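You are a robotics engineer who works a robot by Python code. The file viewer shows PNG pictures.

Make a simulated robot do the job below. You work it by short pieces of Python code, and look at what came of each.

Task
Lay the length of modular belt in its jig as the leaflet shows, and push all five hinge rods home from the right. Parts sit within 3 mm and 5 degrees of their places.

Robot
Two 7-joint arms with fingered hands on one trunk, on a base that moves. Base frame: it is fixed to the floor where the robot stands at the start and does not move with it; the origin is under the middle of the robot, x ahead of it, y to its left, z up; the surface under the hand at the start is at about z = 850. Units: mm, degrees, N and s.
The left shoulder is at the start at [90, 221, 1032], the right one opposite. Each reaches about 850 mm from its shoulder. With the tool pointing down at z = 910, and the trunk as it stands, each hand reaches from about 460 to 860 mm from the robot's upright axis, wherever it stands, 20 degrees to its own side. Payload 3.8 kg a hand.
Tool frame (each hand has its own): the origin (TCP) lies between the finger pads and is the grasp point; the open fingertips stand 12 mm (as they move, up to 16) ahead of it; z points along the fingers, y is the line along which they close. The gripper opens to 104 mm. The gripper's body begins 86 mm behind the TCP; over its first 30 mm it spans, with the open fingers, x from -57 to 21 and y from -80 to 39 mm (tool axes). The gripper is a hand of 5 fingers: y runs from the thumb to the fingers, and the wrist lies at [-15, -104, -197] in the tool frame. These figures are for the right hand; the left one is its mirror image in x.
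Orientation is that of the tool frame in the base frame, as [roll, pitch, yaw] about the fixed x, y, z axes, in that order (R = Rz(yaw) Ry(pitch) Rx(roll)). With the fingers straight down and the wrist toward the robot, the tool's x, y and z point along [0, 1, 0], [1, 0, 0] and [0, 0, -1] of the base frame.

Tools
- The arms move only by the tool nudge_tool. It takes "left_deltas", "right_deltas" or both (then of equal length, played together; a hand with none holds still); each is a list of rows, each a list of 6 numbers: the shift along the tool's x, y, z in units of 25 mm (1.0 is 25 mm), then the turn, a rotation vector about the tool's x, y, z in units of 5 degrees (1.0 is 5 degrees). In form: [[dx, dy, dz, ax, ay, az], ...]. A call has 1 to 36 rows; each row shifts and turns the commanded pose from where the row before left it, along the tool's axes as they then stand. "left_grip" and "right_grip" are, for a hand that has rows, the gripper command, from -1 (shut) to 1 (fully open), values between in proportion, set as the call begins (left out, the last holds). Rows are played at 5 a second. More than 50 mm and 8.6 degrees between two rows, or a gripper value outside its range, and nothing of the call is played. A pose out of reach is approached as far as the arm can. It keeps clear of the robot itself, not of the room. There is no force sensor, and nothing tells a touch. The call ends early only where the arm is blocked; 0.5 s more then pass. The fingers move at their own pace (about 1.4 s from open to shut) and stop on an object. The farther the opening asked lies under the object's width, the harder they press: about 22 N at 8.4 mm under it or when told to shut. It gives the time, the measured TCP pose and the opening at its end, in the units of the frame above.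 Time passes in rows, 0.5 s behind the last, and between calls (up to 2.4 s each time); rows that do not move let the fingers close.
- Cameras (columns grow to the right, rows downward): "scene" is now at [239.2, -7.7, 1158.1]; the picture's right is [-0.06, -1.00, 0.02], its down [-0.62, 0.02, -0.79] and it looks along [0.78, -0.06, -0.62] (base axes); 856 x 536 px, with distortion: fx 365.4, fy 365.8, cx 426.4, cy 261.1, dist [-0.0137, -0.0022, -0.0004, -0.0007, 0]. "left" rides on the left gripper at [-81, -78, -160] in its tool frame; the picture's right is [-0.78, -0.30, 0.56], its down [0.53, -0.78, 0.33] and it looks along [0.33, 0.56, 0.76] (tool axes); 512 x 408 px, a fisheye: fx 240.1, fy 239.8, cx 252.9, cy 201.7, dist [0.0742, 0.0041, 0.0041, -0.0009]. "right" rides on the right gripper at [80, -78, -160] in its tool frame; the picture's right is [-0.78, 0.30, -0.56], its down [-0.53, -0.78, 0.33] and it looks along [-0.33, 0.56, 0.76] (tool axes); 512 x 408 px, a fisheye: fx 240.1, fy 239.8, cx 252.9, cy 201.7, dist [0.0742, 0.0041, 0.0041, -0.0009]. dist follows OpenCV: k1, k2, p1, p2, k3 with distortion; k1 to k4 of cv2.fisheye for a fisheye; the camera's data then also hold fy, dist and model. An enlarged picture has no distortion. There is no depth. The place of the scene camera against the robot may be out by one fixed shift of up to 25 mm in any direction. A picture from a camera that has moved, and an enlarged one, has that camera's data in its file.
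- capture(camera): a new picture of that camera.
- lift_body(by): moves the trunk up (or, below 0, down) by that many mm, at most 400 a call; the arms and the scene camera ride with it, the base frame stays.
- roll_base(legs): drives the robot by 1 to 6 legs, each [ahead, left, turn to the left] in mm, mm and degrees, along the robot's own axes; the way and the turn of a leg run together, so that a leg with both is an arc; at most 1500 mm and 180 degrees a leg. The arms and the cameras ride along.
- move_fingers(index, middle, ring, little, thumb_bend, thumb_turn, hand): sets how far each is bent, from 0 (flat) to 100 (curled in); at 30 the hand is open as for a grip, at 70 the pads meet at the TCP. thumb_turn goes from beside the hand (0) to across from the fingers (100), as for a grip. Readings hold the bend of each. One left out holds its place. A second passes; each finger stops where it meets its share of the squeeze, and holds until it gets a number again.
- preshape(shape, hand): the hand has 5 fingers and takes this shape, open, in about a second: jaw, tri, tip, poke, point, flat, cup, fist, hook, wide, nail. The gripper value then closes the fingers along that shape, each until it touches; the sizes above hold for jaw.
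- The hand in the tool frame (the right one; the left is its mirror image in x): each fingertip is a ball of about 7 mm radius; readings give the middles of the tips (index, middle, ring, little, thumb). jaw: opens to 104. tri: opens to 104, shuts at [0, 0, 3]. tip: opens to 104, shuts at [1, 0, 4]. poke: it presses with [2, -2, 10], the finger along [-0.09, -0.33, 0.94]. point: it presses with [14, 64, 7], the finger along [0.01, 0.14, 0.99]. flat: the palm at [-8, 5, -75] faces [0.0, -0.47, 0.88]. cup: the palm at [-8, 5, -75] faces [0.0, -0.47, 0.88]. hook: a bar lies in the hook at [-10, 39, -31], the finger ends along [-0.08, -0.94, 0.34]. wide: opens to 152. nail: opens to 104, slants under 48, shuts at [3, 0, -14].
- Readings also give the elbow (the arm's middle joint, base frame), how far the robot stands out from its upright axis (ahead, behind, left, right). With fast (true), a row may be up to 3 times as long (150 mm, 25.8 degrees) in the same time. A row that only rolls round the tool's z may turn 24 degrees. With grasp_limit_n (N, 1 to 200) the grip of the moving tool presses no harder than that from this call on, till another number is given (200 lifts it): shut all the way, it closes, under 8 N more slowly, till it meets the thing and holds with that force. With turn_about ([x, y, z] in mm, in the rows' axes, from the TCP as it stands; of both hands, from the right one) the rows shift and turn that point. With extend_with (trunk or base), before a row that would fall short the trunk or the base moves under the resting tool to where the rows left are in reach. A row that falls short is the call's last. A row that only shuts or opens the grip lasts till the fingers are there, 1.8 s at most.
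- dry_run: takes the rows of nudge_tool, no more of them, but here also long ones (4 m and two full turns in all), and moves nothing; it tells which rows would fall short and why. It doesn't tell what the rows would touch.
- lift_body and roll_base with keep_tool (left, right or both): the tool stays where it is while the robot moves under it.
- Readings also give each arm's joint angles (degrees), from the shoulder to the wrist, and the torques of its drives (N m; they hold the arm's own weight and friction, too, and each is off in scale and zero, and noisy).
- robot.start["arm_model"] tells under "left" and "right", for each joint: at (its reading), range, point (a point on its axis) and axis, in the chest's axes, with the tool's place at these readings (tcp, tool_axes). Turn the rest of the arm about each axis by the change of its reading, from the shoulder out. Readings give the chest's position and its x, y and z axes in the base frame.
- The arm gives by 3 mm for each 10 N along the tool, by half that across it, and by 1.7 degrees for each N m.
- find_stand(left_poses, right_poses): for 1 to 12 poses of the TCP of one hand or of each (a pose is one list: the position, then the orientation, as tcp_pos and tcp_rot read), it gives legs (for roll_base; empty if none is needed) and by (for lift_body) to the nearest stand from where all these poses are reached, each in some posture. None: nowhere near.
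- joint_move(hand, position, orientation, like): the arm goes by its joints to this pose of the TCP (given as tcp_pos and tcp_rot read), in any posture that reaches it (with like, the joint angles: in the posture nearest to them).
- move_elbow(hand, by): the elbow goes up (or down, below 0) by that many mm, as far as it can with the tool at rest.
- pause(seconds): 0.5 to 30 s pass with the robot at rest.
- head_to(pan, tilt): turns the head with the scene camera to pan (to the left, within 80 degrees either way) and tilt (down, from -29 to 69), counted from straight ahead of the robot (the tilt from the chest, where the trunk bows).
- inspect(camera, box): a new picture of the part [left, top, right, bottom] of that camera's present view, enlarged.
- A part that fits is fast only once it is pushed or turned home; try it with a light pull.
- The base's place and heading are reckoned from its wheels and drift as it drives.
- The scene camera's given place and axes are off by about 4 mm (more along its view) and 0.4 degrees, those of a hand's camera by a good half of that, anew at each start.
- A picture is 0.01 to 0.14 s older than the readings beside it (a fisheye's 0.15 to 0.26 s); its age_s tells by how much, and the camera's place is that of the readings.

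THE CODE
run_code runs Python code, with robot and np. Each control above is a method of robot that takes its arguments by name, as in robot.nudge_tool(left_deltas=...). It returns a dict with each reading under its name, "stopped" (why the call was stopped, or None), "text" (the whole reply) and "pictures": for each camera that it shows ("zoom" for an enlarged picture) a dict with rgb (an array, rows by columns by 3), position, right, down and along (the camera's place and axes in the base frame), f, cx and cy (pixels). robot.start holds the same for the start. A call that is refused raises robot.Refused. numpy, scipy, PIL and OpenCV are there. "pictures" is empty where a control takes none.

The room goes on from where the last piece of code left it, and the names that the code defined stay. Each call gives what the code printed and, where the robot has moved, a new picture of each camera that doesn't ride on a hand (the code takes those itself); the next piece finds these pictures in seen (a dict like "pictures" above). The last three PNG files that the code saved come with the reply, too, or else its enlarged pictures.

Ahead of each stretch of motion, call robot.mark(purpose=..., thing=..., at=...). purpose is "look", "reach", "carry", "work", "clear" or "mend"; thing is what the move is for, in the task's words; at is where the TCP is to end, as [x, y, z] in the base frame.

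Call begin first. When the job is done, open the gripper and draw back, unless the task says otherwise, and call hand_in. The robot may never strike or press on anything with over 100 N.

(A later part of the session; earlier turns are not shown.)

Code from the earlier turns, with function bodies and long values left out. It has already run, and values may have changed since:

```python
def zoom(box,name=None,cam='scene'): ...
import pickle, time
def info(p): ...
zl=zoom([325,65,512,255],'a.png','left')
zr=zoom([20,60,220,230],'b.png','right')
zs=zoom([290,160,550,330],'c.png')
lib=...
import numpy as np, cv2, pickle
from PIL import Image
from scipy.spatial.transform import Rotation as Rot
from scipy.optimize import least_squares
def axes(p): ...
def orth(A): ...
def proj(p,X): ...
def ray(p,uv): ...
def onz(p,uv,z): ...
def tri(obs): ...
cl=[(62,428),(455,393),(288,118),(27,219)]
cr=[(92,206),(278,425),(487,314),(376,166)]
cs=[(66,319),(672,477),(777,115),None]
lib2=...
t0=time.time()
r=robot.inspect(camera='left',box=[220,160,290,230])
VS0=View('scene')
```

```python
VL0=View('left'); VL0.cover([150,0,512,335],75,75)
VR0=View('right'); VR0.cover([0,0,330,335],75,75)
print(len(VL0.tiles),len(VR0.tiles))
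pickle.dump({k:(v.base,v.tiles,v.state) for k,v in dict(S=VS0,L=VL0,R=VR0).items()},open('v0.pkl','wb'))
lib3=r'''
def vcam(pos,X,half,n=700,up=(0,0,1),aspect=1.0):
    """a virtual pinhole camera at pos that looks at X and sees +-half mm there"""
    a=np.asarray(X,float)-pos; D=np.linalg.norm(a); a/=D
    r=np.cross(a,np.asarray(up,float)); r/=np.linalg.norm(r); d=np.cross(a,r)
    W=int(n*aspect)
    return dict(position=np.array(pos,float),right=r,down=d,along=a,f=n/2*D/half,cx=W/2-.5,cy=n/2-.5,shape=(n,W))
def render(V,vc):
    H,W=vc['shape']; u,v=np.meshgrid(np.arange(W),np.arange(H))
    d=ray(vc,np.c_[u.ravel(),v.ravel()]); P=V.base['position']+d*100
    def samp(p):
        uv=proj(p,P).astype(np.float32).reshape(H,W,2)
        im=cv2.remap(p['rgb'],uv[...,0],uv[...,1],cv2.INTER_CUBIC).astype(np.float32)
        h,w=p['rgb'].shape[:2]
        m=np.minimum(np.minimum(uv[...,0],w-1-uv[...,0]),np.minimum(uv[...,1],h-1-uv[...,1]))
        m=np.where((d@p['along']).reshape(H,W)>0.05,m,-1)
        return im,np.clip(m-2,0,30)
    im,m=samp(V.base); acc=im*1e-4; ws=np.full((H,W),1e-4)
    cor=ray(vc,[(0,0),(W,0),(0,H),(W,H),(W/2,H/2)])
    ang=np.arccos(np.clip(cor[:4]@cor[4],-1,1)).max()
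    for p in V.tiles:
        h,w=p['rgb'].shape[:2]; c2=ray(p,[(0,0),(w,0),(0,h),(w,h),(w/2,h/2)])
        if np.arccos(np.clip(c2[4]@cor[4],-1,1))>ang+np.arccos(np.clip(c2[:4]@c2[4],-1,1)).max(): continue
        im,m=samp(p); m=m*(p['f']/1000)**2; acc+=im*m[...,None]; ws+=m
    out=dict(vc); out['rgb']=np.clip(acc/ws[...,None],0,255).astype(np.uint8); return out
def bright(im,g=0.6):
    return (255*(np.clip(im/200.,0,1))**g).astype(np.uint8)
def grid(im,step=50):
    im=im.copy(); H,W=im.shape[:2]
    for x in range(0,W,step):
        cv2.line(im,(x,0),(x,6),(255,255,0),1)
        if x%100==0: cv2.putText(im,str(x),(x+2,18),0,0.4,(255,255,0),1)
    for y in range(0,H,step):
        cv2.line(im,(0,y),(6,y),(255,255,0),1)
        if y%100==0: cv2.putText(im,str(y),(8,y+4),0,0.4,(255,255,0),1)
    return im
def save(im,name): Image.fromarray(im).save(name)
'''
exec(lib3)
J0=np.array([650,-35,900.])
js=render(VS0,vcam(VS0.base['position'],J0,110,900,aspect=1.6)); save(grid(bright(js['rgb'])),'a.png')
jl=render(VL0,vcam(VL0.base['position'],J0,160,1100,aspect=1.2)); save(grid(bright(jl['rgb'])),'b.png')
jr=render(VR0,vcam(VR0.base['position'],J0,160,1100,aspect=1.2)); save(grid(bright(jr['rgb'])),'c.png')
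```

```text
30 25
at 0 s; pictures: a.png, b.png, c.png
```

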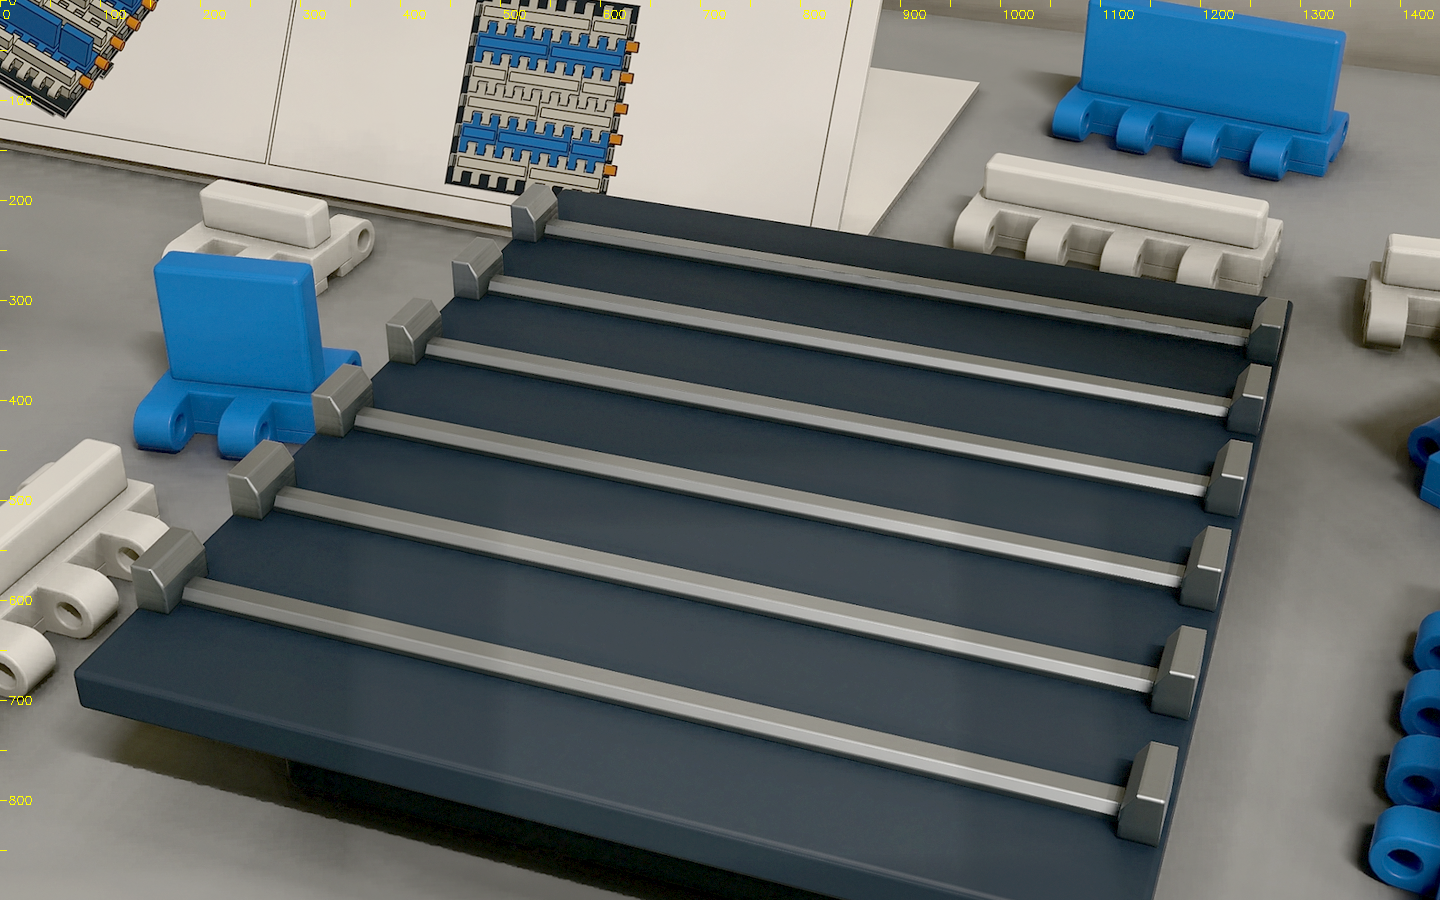

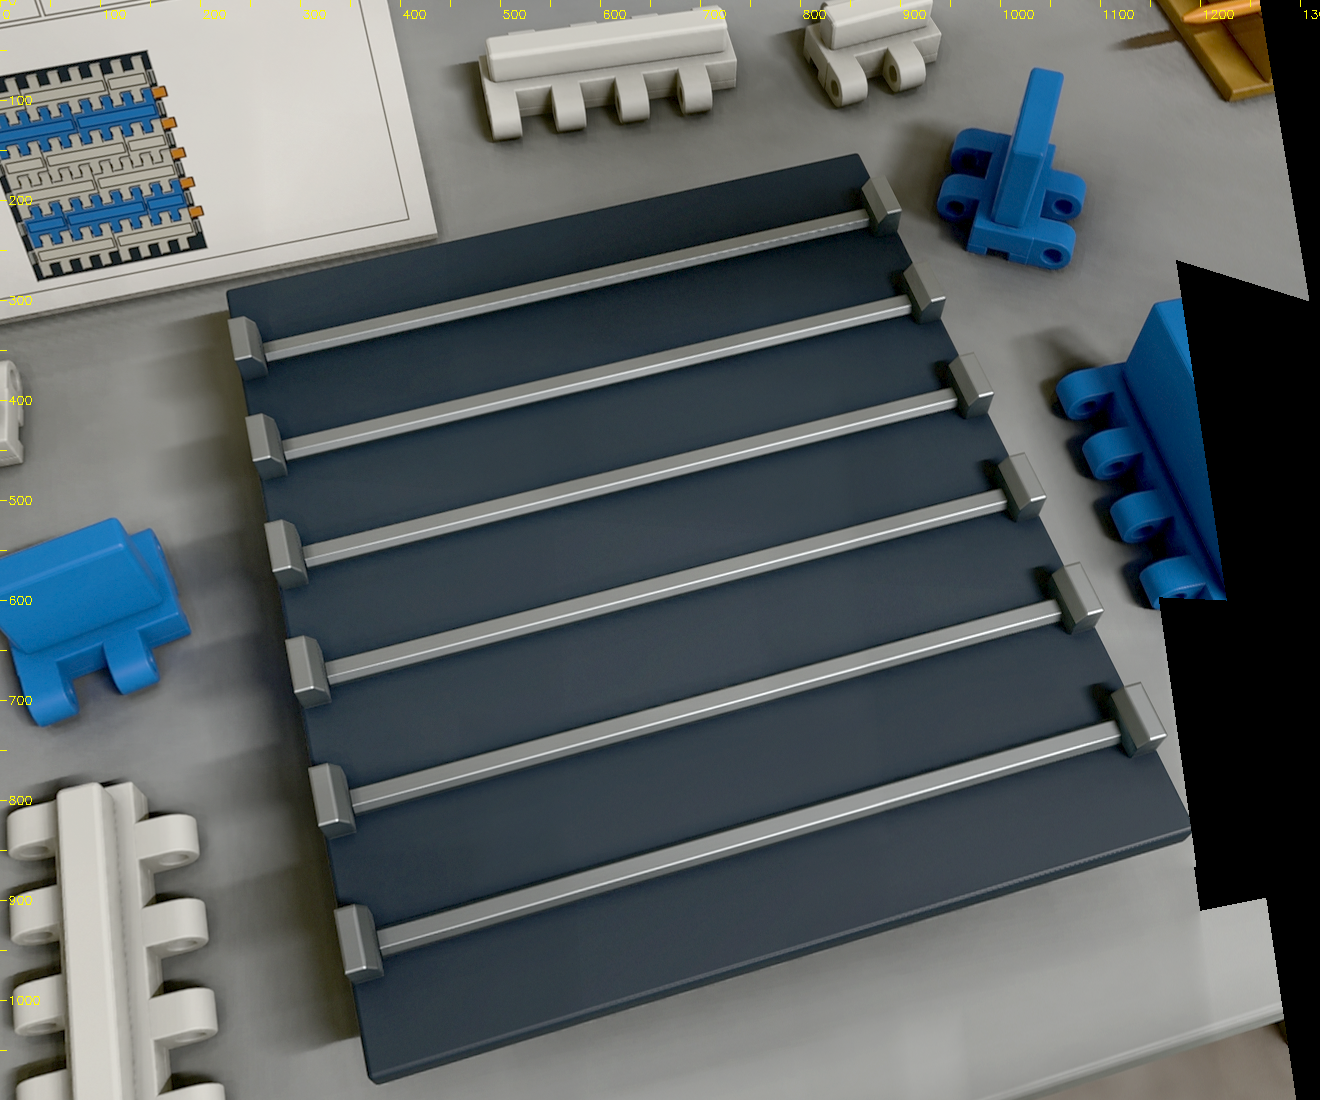

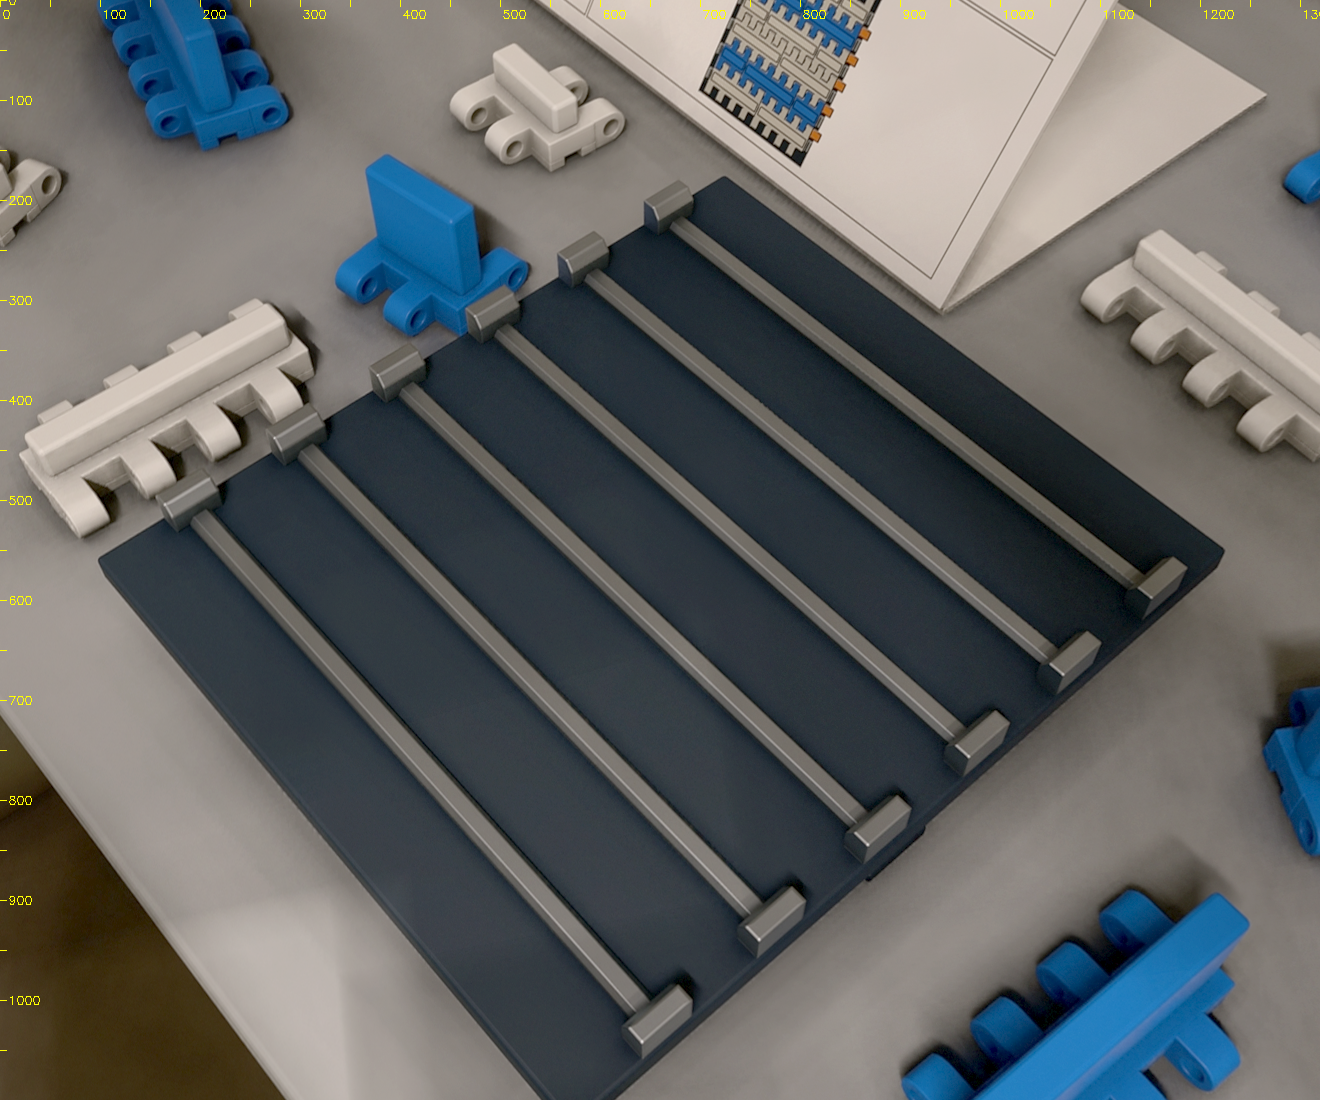

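```python
pts=[]
S_=[(132,566),(229,480),(313,400),(387,332),(452,262),(512,206),(1164,801),(1192,674),(1219,568),(1241,478),(1261,399),(1279,329),None,(979,83),(445,183),None]
L_=[(345,968),(321,825),(295,697),(274,577),(255,465),(236,363),(1166,734),(1103,609),(1046,496),(993,392),(944,297),(901,209),(408,219),None,(37,280),(207,248)]
R_=[(161,503),(270,434),(372,373),(468,314),(559,256),(645,205),(642,1040),(757,940),(864,847),(964,757),(1058,678),(1147,600),(932,278),(1267,96),(699,90),(802,166)]
obs=[]  # (cam, pointid, direction in nominal base axes, sigma rad)
for i in range(len(S_)):
    for c,(vc,l) in enumerate(((js,S_),(jl,L_),(jr,R_))):
        if l[i] is not None: obs.append((c,i,ray(vc,l[i])[0],2.0/vc['f']))
C0=np.array([VS0.base['position'],VL0.base['position'],VR0.base['position']])
def BA(obs,n):
    X0=np.zeros((n,3))
    for i in range(n):
        A=np.zeros((3,3)); b=np.zeros(3)
        for c,j,d,s in obs:
            if j==i: M=np.eye(3)-np.outer(d,d); A+=M; b+=M@C0[c]
        X0[i]=np.linalg.solve(A+1e-9*np.eye(3),b)
    ci=np.array([o[0] for o in obs]); pi=np.array([o[1] for o in obs]); D=np.array([o[2] for o in obs]); sg=np.array([o[3] for o in obs])
    def f(x):
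        cp=x[:18].reshape(3,6); X=x[18:].reshape(-1,3)
        Dw=Rot.from_rotvec(np.radians(cp[ci,3:])).apply(D)
        v=X[pi]-(C0[ci]+cp[ci,:3]); v/=np.linalg.norm(v,axis=1,keepdims=True)
        r=(v-Dw)/sg[:,None]
        pr=cp/np.array([[14]*3+[.3]*3,[1.7]*3+[.2]*3,[1.7]*3+[.2]*3])
        return np.r_[r.ravel(),pr.ravel()]
    s=least_squares(f,np.r_[np.zeros(18),X0.ravel()],loss='soft_l1',f_scale=2)
    return s.x[:18].reshape(3,6),s.x[18:].reshape(-1,3),np.linalg.norm(s.fun[:-18].reshape(-1,3),axis=1)
cp,X,res=BA(obs,len(S_))
print(cp); print(X); print(res)
print(np.linalg.norm(np.diff(X[:6],axis=0),axis=1),np.linalg.norm(np.diff(X[6:12],axis=0),axis=1),np.linalg.norm(X[:6]-X[6:12],axis=1))
```

```text
[[13.78  7.19 -7.62 -0.31 -0.2   0.66]
 [-0.91  0.04 -2.55  0.3   0.08 -0.12]
 [ 0.71 -0.14  2.77  0.   -0.04 -0.14]]
[[ 601.36  102.63  907.93]
 [ 636.09   87.98  907.13]
 [ 670.84   73.6   906.97]
 [ 705.91   58.94  906.48]
 [ 739.77   43.93  909.09]
 [ 774.68   29.08  909.13]
 [ 516.66  -95.67  910.18]
 [ 551.17 -109.86  910.94]
 [ 585.45 -124.35  911.24]
 [ 620.43 -138.78  910.95]
 [ 655.07 -153.47  910.52]
 [ 689.85 -168.25  910.56]
 [ 826.91  -60.84  866.23]
 [ 993.65 -146.13  857.63]
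 [ 883.53   57.71  868.57]
 [ 858.22    3.65  869.73]]
[0.83 1.   2.29 0.36 0.46 0.28 0.53 0.87 0.32 0.4  0.47 0.64 0.2  0.66 0.62 0.32 0.34 0.31 0.43 0.9  1.32 0.33 0.27 0.34 0.24 0.24 0.48 0.32 0.48 0.37 0.08
 0.96 0.9  0.27 0.81 0.42 0.33 0.33 0.21 0.23 0.76 0.69 0.92 0.43 0.44]
[37.7  37.61 38.01 37.13 37.94] [37.32 37.22 37.84 37.63 37.79] [215.65 215.33 215.62 215.46 214.81 214.8 ]
at 0 s; pictures: none, as the robot has not moved
```

```python
def corr(p,c):
    """apply correction c=[shift(3), rotvec deg(3)] (base axes) to a camera dict"""
    q=dict(p); q['position']=p['position']+c[:3]; R=Rot.from_rotvec(np.radians(c[3:]))
    A=orth(axes(p))
    for k,a in zip(('right','down','along'),A): q[k]=R.apply(a)
    return q
sb=corr(VS0.base,cp[0])
guess={'WL1':(290,252),'WL2':(186,229),'WL3':(155,194),'WL4':(201,160),'WL5':(499,185),'WL6':(255,132),
       'WS1':(86,222),'WS2':(341,184),'WS3':(559,198),'WS4':(564,350),'BL1':(249,194),'BL2':(515,164),'BL3':(565,288),'BS1':(336,213),'BS2':(571,231)}
G={k:onz(sb,v,863)[0] for k,v in guess.items()}
for k in G: print(k,G[k])
def look(V,c,X,half,n=600,aspect=1.0):
    # nominal virtual camera aimed so that the corrected one looks at X
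    R=Rot.from_rotvec(np.radians(c[3:])); pos=V.base['position']
    Xn=pos+R.inv().apply(np.asarray(X)-pos-c[:3])
    return render(V,vcam(pos,Xn,half,n,aspect=aspect))
ims=[look(VS0,cp[0],G['WS4']+[0,0,5],42,700),look(VR0,cp[2],G['WS4']+[0,0,5],42,700)]
save(np.hstack([grid(bright(i['rgb'])) for i in ims]),'a.png')
ims2=[look(VS0,cp[0],G['BL3']+[0,0,12],65,800),look(VR0,cp[2],G['BL3']+[0,0,12],65,800)]
save(np.hstack([grid(bright(i['rgb'])) for i in ims2]),'b.png')
ims3=[look(V,c,G['WL1']+[0,0,5],62,640) for V,c in zip((VS0,VL0,VR0),cp)]
save(np.hstack([grid(bright(i['rgb'])) for i in ims3]),'c.png')
```

```text
WL1 [644.05 150.58 863.  ]
WL2 [701.56 308.87 863.  ]
WL3 [807.51 406.4  863.  ]
WL4 [946.41 391.86 863.  ]
WL5 [ 836.61 -166.17  863.  ]
WL6 [1106.77  339.64  863.  ]
WS1 [722.75 460.21 863.  ]
WS2 [841.24 110.55 863.  ]
WS3 [ 788.3  -258.27  863.  ]
WS4 [ 475.39 -155.31  863.  ]
BL1 [805.68 255.31 863.  ]
BL2 [ 928.5  -217.68  863.  ]
BL3 [ 565.65 -188.61  863.  ]
BS1 [742.86 105.18 863.  ]
BS2 [ 687.89 -241.51  863.  ]
at 0 s; pictures: a.png, b.png, c.png
```

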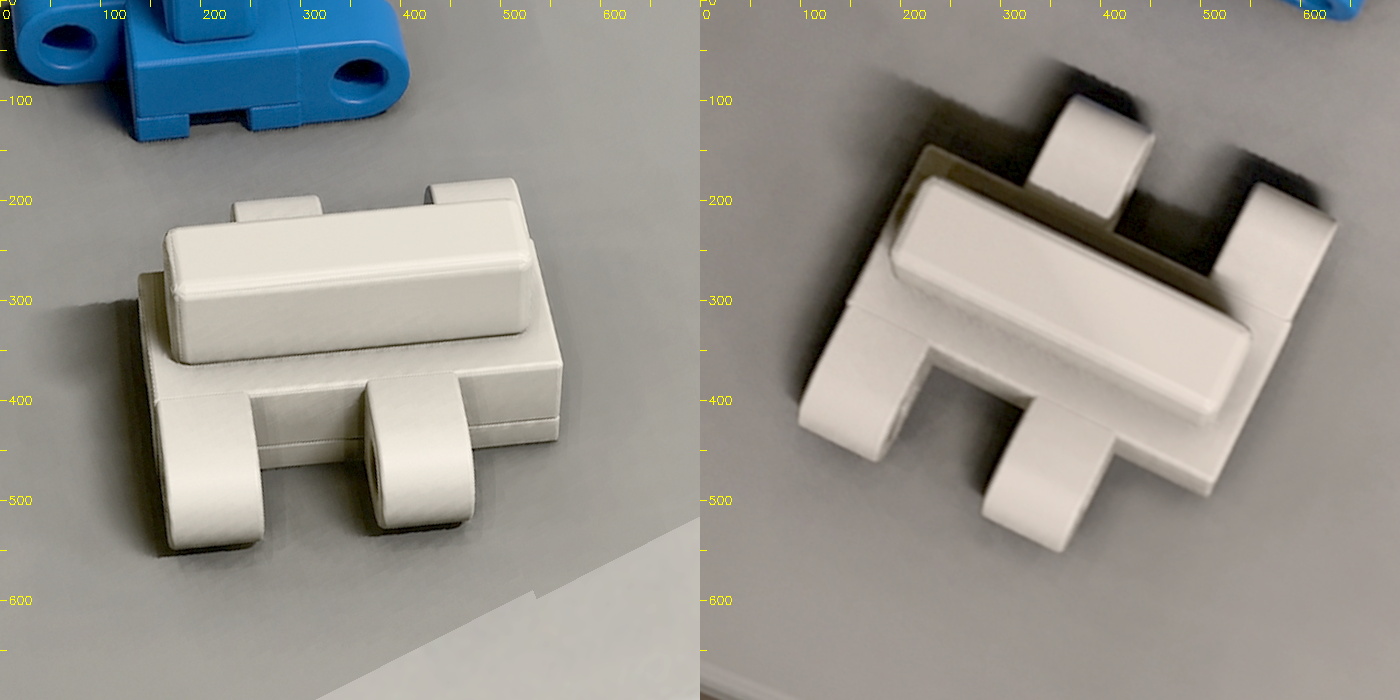

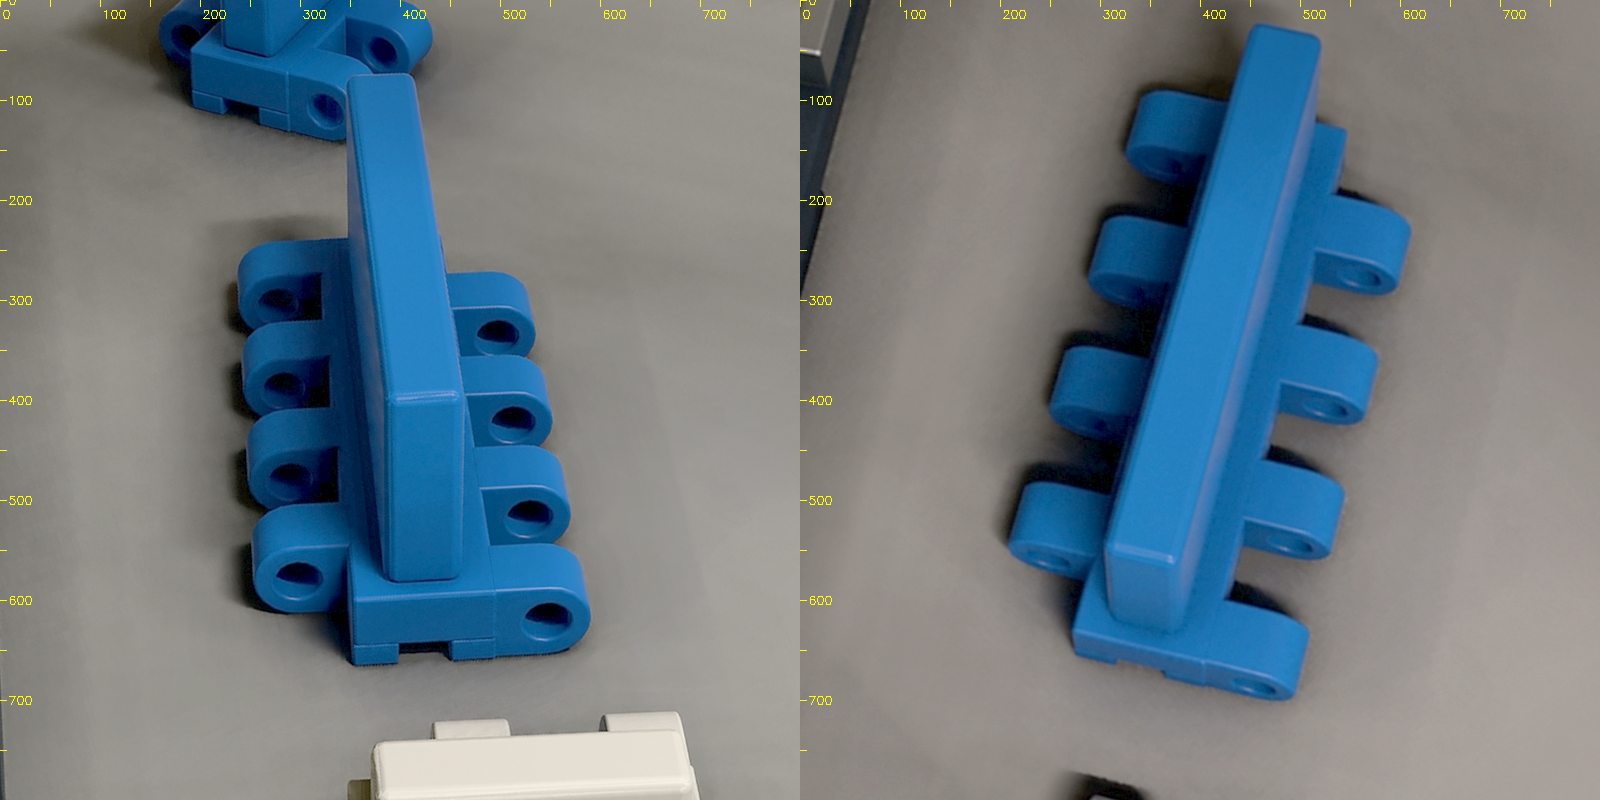

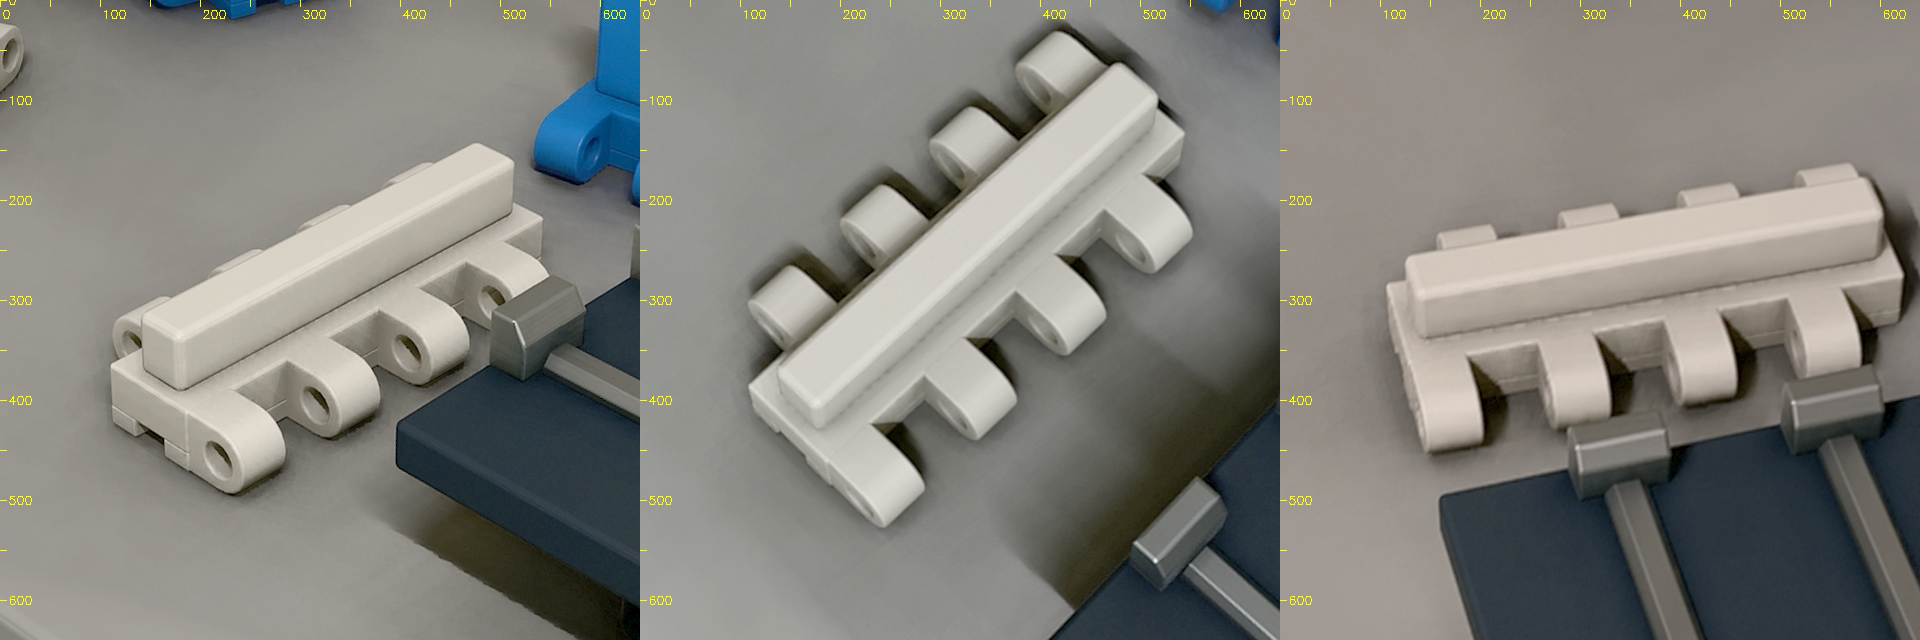

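```python
lib4=r'''
from scipy import ndimage as ndi
# ---- edge models: samples (C centre, r radius, n1, n2, t tangent, kind) and convex solids (planes) ----
class Mod:
    def __init__(s): s.C=[];s.r=[];s.n1=[];s.n2=[];s.t=[];s.k=[];s.sol=[];s.tag=[]; s.cur=0
    def pts(s,C,r,n1,n2,t,k):
        C=np.atleast_2d(C); n=len(C); b=lambda a:np.broadcast_to(np.asarray(a,float),(n,3))
        s.C.append(C);s.r.append(np.full(n,r,float));s.n1.append(b(n1));s.n2.append(b(n2));s.t.append(b(t));s.k.append(np.full(n,k));s.tag.append(np.full(n,s.cur))
    def edge(s,A,B,n1,n2,r,n,k=1,m=0.12):
        # kind 0: silhouette only, 1: silhouette or crease, 2: concave crease
        A,B,n1,n2=[np.asarray(a,float) for a in (A,B,n1,n2)]
        u=np.linspace(m,1-m,n)[:,None] if n>1 else np.array([[.5]])
        off=-r*(n1+n2)/(1+n1@n2) if k!=2 else 0
        s.pts(A+(B-A)*u+off,r if k!=2 else 0,n1,n2,(B-A)/np.linalg.norm(B-A),k)
    def box(s,lo,hi):
        E=np.eye(3); s.sol.append((np.r_[E,-E],np.r_[hi,-np.asarray(lo)]))
    def done(s):
        for k in ('C','r','n1','n2','t','k','tag'): setattr(s,k,np.concatenate(getattr(s,k)))
        return s
EX,EY,EZ=np.eye(3)
MP=dict(u=25.,gapL=1.,bw=21.,H=14.,p=37.7,kw=11.,ke=0.,hr=3.4,rw=11.,re=2.5,hW=26.,hB=54.,rr=1.5,gw=8.,gh=4.,R=7.)
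def module(kind,P):
    n=4 if kind[1]=='L' else 2; L=n*P['u']-P['gapL']; h=L/2; b=P['bw']/2; H=P['H']; q=P['p']/2; R=H/2
    top=P['hW'] if kind[0]=='W' else P['hB']; a=h-P['re']; w=P['rw']/2; rr=P['rr']; M=Mod(); rb=0.4
    M.box([-h,-b,0],[h,b,H]); M.box([-a+.4,-w+.4,H-1],[a-.4,w-.4,top-.4])
    nv=2 if kind[0]=='W' else 7
    for s in (1,-1):
        M.cur=0
        M.edge([-a,s*w,top],[a,s*w,top],EZ,s*EY,rr,4*n,m=0.07,k=0)
        M.edge([s*a,-w,top],[s*a,w,top],EZ,s*EX,rr,3,m=0.25,k=0)
        for s2 in (1,-1): M.edge([s*a,s2*w,H],[s*a,s2*w,top],s*EX,s2*EY,rr,nv,m=0.25 if nv==2 else .1,k=0)
        M.cur=1
        M.edge([s*h,-b,H],[s*h,b,H],EZ,s*EX,rb,5)
        M.edge([s*h,-s*b,0],[s*h,-s*b,H],s*EX,-s*EY,rb,4,m=.15)
        # side s: s=-1 near side, knuckles start at x=-h
        for i in range(n):
            x0=s*(h-P['ke']-i*P['u']); x1=x0-s*P['kw']; x2=x0-s*P['u'] if i<n-1 else -s*h
            M.cur=1
            M.edge([x1,s*b,H],[x2,s*b,H],EZ,s*EY,rb,3,m=.2)
            lo,hi=min(x0,x1),max(x0,x1)
            th=np.radians(np.linspace(-90,90,9)); N=np.c_[0*th,s*np.cos(th),np.sin(th)]
            M.sol.append((np.r_[N,[EX,-EX,-s*EY]],np.r_[N@[0,s*q,R]+R-.15,hi,-lo,-b+1]))
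            M.cur=2
            xs=np.linspace(lo+2,hi-2,3)
            M.pts(np.c_[xs,0*xs+s*q,0*xs+R],R,EZ,s*EY,EX,0); M.pts(np.c_[xs,0*xs+s*q,0*xs+R],R,-EZ,s*EY,EX,0)
            for xe,sx in ((lo,-1),(hi,1)):
                M.cur=2
                M.edge([xe,s*b,H],[xe,s*q,H],EZ,sx*EX,.7,2,m=.25)
                th=np.radians(np.linspace(-70,80,6)); N=np.c_[0*th,s*np.cos(th),np.sin(th)]
                M.pts(np.array([xe-sx*.7,s*q,R])+N*(R-.7),.7,N,sx*EX,np.cross(N,EX),1)
                M.cur=3
                th=np.radians(np.arange(0,360,45)); N=np.c_[0*th,np.cos(th),np.sin(th)]
                M.pts(np.array([xe,s*q,R])+N*P['hr'],0,sx*EX,sx*EX,np.cross(N,EX),2)
    return M.done()
JP=dict(p=37.7,W=216.,D=250.,T=10.,xi=100.7,xo=107.7,pl=18.,ph=13.,cw=3.,ch=4.,bw=7.,bh=3.5,bc=1.2)
def jigmodel(P):
    M=Mod(); w=P['W']/2; d=P['D']/2; T=P['T']; M.box([-w,-d,-T],[w,d,0]); l=P['pl']/2; ph=P['ph']
    for s in (1,-1):
        M.cur=0
        M.edge([-w,s*d,0],[w,s*d,0],EZ,s*EY,1.2,30,m=.03,k=0); M.edge([s*w,-d,0],[s*w,d,0],EZ,s*EX,1.2,36,m=.03,k=0)
        M.edge([-w,s*d,-T],[w,s*d,-T],-EZ,s*EY,1.2,20,m=.03,k=0); M.edge([s*w,-d,-T],[s*w,d,-T],-EZ,s*EX,1.2,24,m=.03,k=0)
    for i in range(6):
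        y=(i-2.5)*P['p']; b=P['bw']/2; bh=P['bh']; bc=P['bc']; xi=P['xi']
        M.box([-xi,y-b+.8,0],[xi,y+b-.8,bh-.1])
        for s in (1,-1):
            M.cur=1
            M.edge([-xi,y+s*b,bh],[xi,y+s*b,bh],EZ,s*EY,bc,14,m=.04,k=0)
            M.edge([-xi,y+s*b,0],[xi,y+s*b,0],s*EY,s*EY,0,14,m=.04,k=2)
            M.cur=2
            xo=P['xo']; prof=np.array([[xi,0],[xi,ph-P['ch']],[xi+P['cw'],ph],[xo,ph],[xo,0]]); prof[:,0]*=s
            Ns=[]
            for j in range(4):
                e=prof[j+1]-prof[j]; nn=np.array([-e[1],0,e[0]])*s; Ns.append(nn/np.linalg.norm(nn))
            P3=lambda j,yy:np.array([prof[j,0],yy,prof[j,1]])
            M.sol.append((np.r_[Ns,[EY,-EY,-EZ]],np.r_[[Ns[j]@P3(j,0)-.1 for j in range(4)],y+l,-y+l,0]))
            for j in range(1,4): M.edge(P3(j,y-l),P3(j,y+l),Ns[j-1],Ns[j],.5,4,k=0)
            M.edge(P3(0,y-l),P3(0,y+l),Ns[0],Ns[0],0,2,k=2)
            for s2 in (1,-1):
                for j in range(4): M.edge(P3(j,y+s2*l),P3(j+1,y+s2*l),Ns[j],s2*EY,.5,2 if j in(0,3) else 1,k=0,m=.3)
                M.edge(P3(0,y+s2*l),P3(4,y+s2*l),s2*EY,s2*EY,0,2,k=2,m=.3)
    return M.done()
def T_(pos,R=None,yaw=None):
    T=np.eye(4); T[:3,3]=pos
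    if yaw is not None: R=Rot.from_euler('z',yaw,degrees=True).as_matrix()
    if R is not None: T[:3,:3]=R
    return T
def ap(T,X): return np.asarray(X,float)@T[:3,:3].T+T[:3,3]
inv=np.linalg.inv
def contour(M,T,cpos,idx=None):
    """object-frame contour points as seen from cpos, and whether each is usable"""
    o=ap(inv(T),cpos); sl=slice(None) if idx is None else idx
    C,r,n1,n2,t,k=M.C[sl],M.r[sl],M.n1[sl],M.n2[sl],M.t[sl],M.k[sl]
    v=o-C; v/=np.linalg.norm(v,axis=1,keepdims=True)
    a=(n1*v).sum(1); b=(n2*v).sum(1); sil=(a*b<0); mid=n1+n2; mid/=np.linalg.norm(mid,axis=1,keepdims=True)
    m=np.cross(t,v); lm=np.linalg.norm(m,axis=1); m/=np.maximum(lm,1e-9)[:,None]; m*=np.sign((m*mid).sum(1))[:,None]
    w=np.clip(np.minimum(a,b)/.25,0,1)[:,None]; mm=m*(1-w)+mid*w; mm/=np.maximum(np.linalg.norm(mm,axis=1,keepdims=True),1e-9)
    P=C+r[:,None]*mm
    ok=np.where(k==0,sil,np.where(k==1,sil|((a>0)&(b>0)),(a>.2)&(b>.2)))&(lm>.25)
    return P,ok,sil
def hidden(Pw,cpos,objs,eps=.6):
    hid=np.zeros(len(Pw),bool)
    for M,T in objs:
        Ti=inv(T); P=ap(Ti,Pw); o=ap(Ti,cpos); d=o-P; D=np.linalg.norm(d,axis=1); d/=D[:,None]
        rad=np.linalg.norm(M.C,axis=1).max()+10
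        near=np.where((np.linalg.norm(np.cross(P,d),axis=1)<rad)&~hid)[0]
        if not len(near): continue
        P=P[near]; d=d[near]; D=D[near]
        for N,c in M.sol:
            den=d@N.T; num=c-.12-P@N.T
            with np.errstate(divide='ignore',invalid='ignore'): t=num/den
            t0=np.where(den<0,t,-1e9).max(1); t1=np.where(den>=0,t,1e9).min(1)
            hid[near]|=(np.minimum(t1,D)-np.maximum(t0,eps)>.05)
    return hid
def visible(M,T,cam,occ=()):
    P,ok,sil=contour(M,T,cam['position']); Pw=ap(T,P); idx=np.where(ok)[0]
    idx=idx[~hidden(Pw[idx],cam['position'],[(M,T)]+list(occ))]
    uv=proj(cam,Pw[idx]); H,W=cam['rgb'].shape[:2]
    g=(uv[:,0]>4)&(uv[:,0]<W-5)&(uv[:,1]>4)&(uv[:,1]<H-5); idx=idx[g]; uv=uv[g]
    t2=proj(cam,Pw[idx]+M.t[idx]@T[:3,:3].T*.5)-uv; t2/=np.linalg.norm(t2,axis=1,keepdims=True)
    return idx,uv,np.c_[-t2[:,1],t2[:,0]],sil[idx]
def prep(cam,sig=1.0):
    key='f%.1f'%sig
    if key not in cam: cam[key]=cv2.GaussianBlur(np.sqrt(cam['rgb'].astype(np.float32)+4)*16,(0,0),sig)
    return cam[key]
def profile(cam,uv,n,rng,sig=1.0):
    im=prep(cam,sig); s=np.arange(-rng-1,rng+1.01,.5); t=np.c_[n[:,1],-n[:,0]]; acc=0
    for o in (-3,-1.5,0,1.5,3):
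        Q=(uv+t*o)[:,None,:]+n[:,None,:]*s[None,:,None]
        acc=acc+cv2.remap(im,Q[...,0].astype(np.float32),Q[...,1].astype(np.float32),cv2.INTER_LINEAR,borderMode=cv2.BORDER_REPLICATE)
    acc/=5; g=np.linalg.norm(acc[:,4:]-acc[:,:-4],axis=2)/2
    return s[2:-2],g
def search(cam,uv,n,rng,thr=2.0):
    s,g=profile(cam,uv,n,rng); pk=np.zeros_like(g,bool); pk[:,1:-1]=(g[:,1:-1]>=g[:,2:])&(g[:,1:-1]>g[:,:-2])
    sc=np.where(pk,g*np.exp(-.5*(s/(rng*.7))**2),0); j=sc.argmax(1); i=np.arange(len(j)); j=np.clip(j,1,len(s)-2)
    a,b,c=g[i,j-1],g[i,j],g[i,j+1]; off=s[j]+.5*np.clip(.5*(a-c)/np.minimum(a-2*b+c,-1e-6),-1,1)
    return off,b,(sc[i,j]>0)&(b>thr)
def overlay(cam,objs,occ=(),g=.6):
    im=bright(cam['rgb'],g).copy()
    for i,(M,T) in enumerate(objs):
        idx,uv,n,sil=visible(M,T,cam,list(objs[:i])+list(objs[i+1:])+list(occ))
        for p,nn in zip(uv,n):
            t=np.array([nn[1],-nn[0]])*2.5
            cv2.line(im,tuple(np.round((p-t)*16).astype(int)),tuple(np.round((p+t)*16).astype(int)),(255,0,0),1,cv2.LINE_AA,4)
    return im
'''
exec(lib4)
Vs=[VS0,VL0,VR0]
ZT=856.
def coarse(kind,cams,X,yaws,rng=14,step=2.):
    M=module(kind,MP); best=(-1,)
    grads=[]
    for c in cams:
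        im=prep(c,4.0); grads.append((cv2.Sobel(im,cv2.CV_32F,1,0),cv2.Sobel(im,cv2.CV_32F,0,1)))
    o=np.arange(-rng,rng+.1,step); O=np.array([(a,b,0) for a in o for b in o])
    for yw in yaws:
        T=T_([X[0],X[1],ZT],yaw=yw); sc=np.zeros(len(O))
        for c,(gx,gy) in zip(cams,grads):
            idx,uv,n,sil=visible(M,T,c)
            sh=proj(c,T[:3,3]+O+[0,0,10])-proj(c,T[:3,3]+[0,0,10])
            Q=np.round(uv[None]+sh[:,None]).astype(int); H,W=gx.shape[:2]; u=np.clip(Q[...,0],0,W-1); v=np.clip(Q[...,1],0,H-1)
            gn=np.linalg.norm(gx[v,u]*n[None,:,0,None]+gy[v,u]*n[None,:,1,None],axis=2)
            gt=np.linalg.norm(gx[v,u]*n[None,:,1,None]-gy[v,u]*n[None,:,0,None],axis=2)
            sc+=np.clip(gn-gt,-10,25).mean(1)
        j=sc.argmax()
        if sc[j]>best[0]: best=(sc[j],T[:3,3]+O[j],yw)
    return best
t0=time.time()
pose={}; crops={}
for k in G:
    half=62 if k[1]=='L' else 48
    X=G[k]+[0,0,5 if k[0]=='W' else 15]
    crops[k]=[look(V,c,X,half+12,int((half+12)*9)) for V,c in zip(Vs,cp)]
print(time.time()-t0)
for k in G:
    b=coarse(k,[corr(crops[k][0],cp[0])],G[k],np.arange(-180,0,4),rng=18); pose[k]=np.array([b[1][0],b[1][1],b[2]]); print(k,b,time.time()-t0)
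ims=[cv2.resize(overlay(corr(crops[k][0],cp[0]),[(module(k,MP),T_([*pose[k][:2],ZT],yaw=pose[k][2]))]),(400,400),interpolation=cv2.INTER_AREA) for k in G]
save(np.vstack([np.hstack(ims[i:i+5]) for i in (0,5,10)]),'a.png')
```

```text
32.32194137573242
WL1 (np.float64(14.633669539229867), array([652.05, 150.58, 856.  ]), np.int64(-24)) 35.908472299575806
WL2 (np.float64(17.171159923856333), array([709.56, 308.87, 856.  ]), np.int64(-92)) 38.89401435852051
WL3 (np.float64(16.329210336364973), array([813.51, 406.4 , 856.  ]), np.int64(-168)) 41.874953269958496
WL4 (np.float64(15.884658141555501), array([952.41, 391.86, 856.  ]), np.int64(-32)) 44.90927219390869
WL5 (np.float64(14.598373804846805), array([ 842.61, -168.17,  856.  ]), np.int64(-120)) 48.01796579360962
WL6 (np.float64(5.977968727853922), array([1112.77,  337.64,  856.  ]), np.int64(-32)) 50.761898040771484
WS1 (np.float64(15.428198841432058), array([726.75, 462.21, 856.  ]), np.int64(-108)) 52.373759269714355
WS2 (np.float64(11.2843579479066), array([843.24, 112.55, 856.  ]), np.int64(-116)) 53.9596643447876
WS3 (np.float64(17.118044638342692), array([ 792.3 , -260.27,  856.  ]), np.int64(-108)) 55.58841848373413
WS4 (np.float64(18.331027656390447), array([ 479.39, -157.31,  856.  ]), np.int64(-116)) 57.42425298690796
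BL1 (np.float64(12.500154738735938), array([811.68, 255.31, 856.  ]), np.int64(-128)) 60.64647078514099
BL2 (np.float64(13.727556184339605), array([ 932.5 , -217.68,  856.  ]), np.int64(-120)) 64.0666618347168
BL3 (np.float64(16.206163845222896), array([ 571.65, -192.61,  856.  ]), np.int64(-28)) 67.56071758270264
BS1 (np.float64(11.557454042930798), array([746.86, 105.18, 856.  ]), np.int64(-104)) 69.46831727027893
BS2 (np.float64(13.819204357298386), array([ 695.89, -241.51,  856.  ]), np.int64(-56)) 71.62010192871094
at 0 s; pictures: a.png
```

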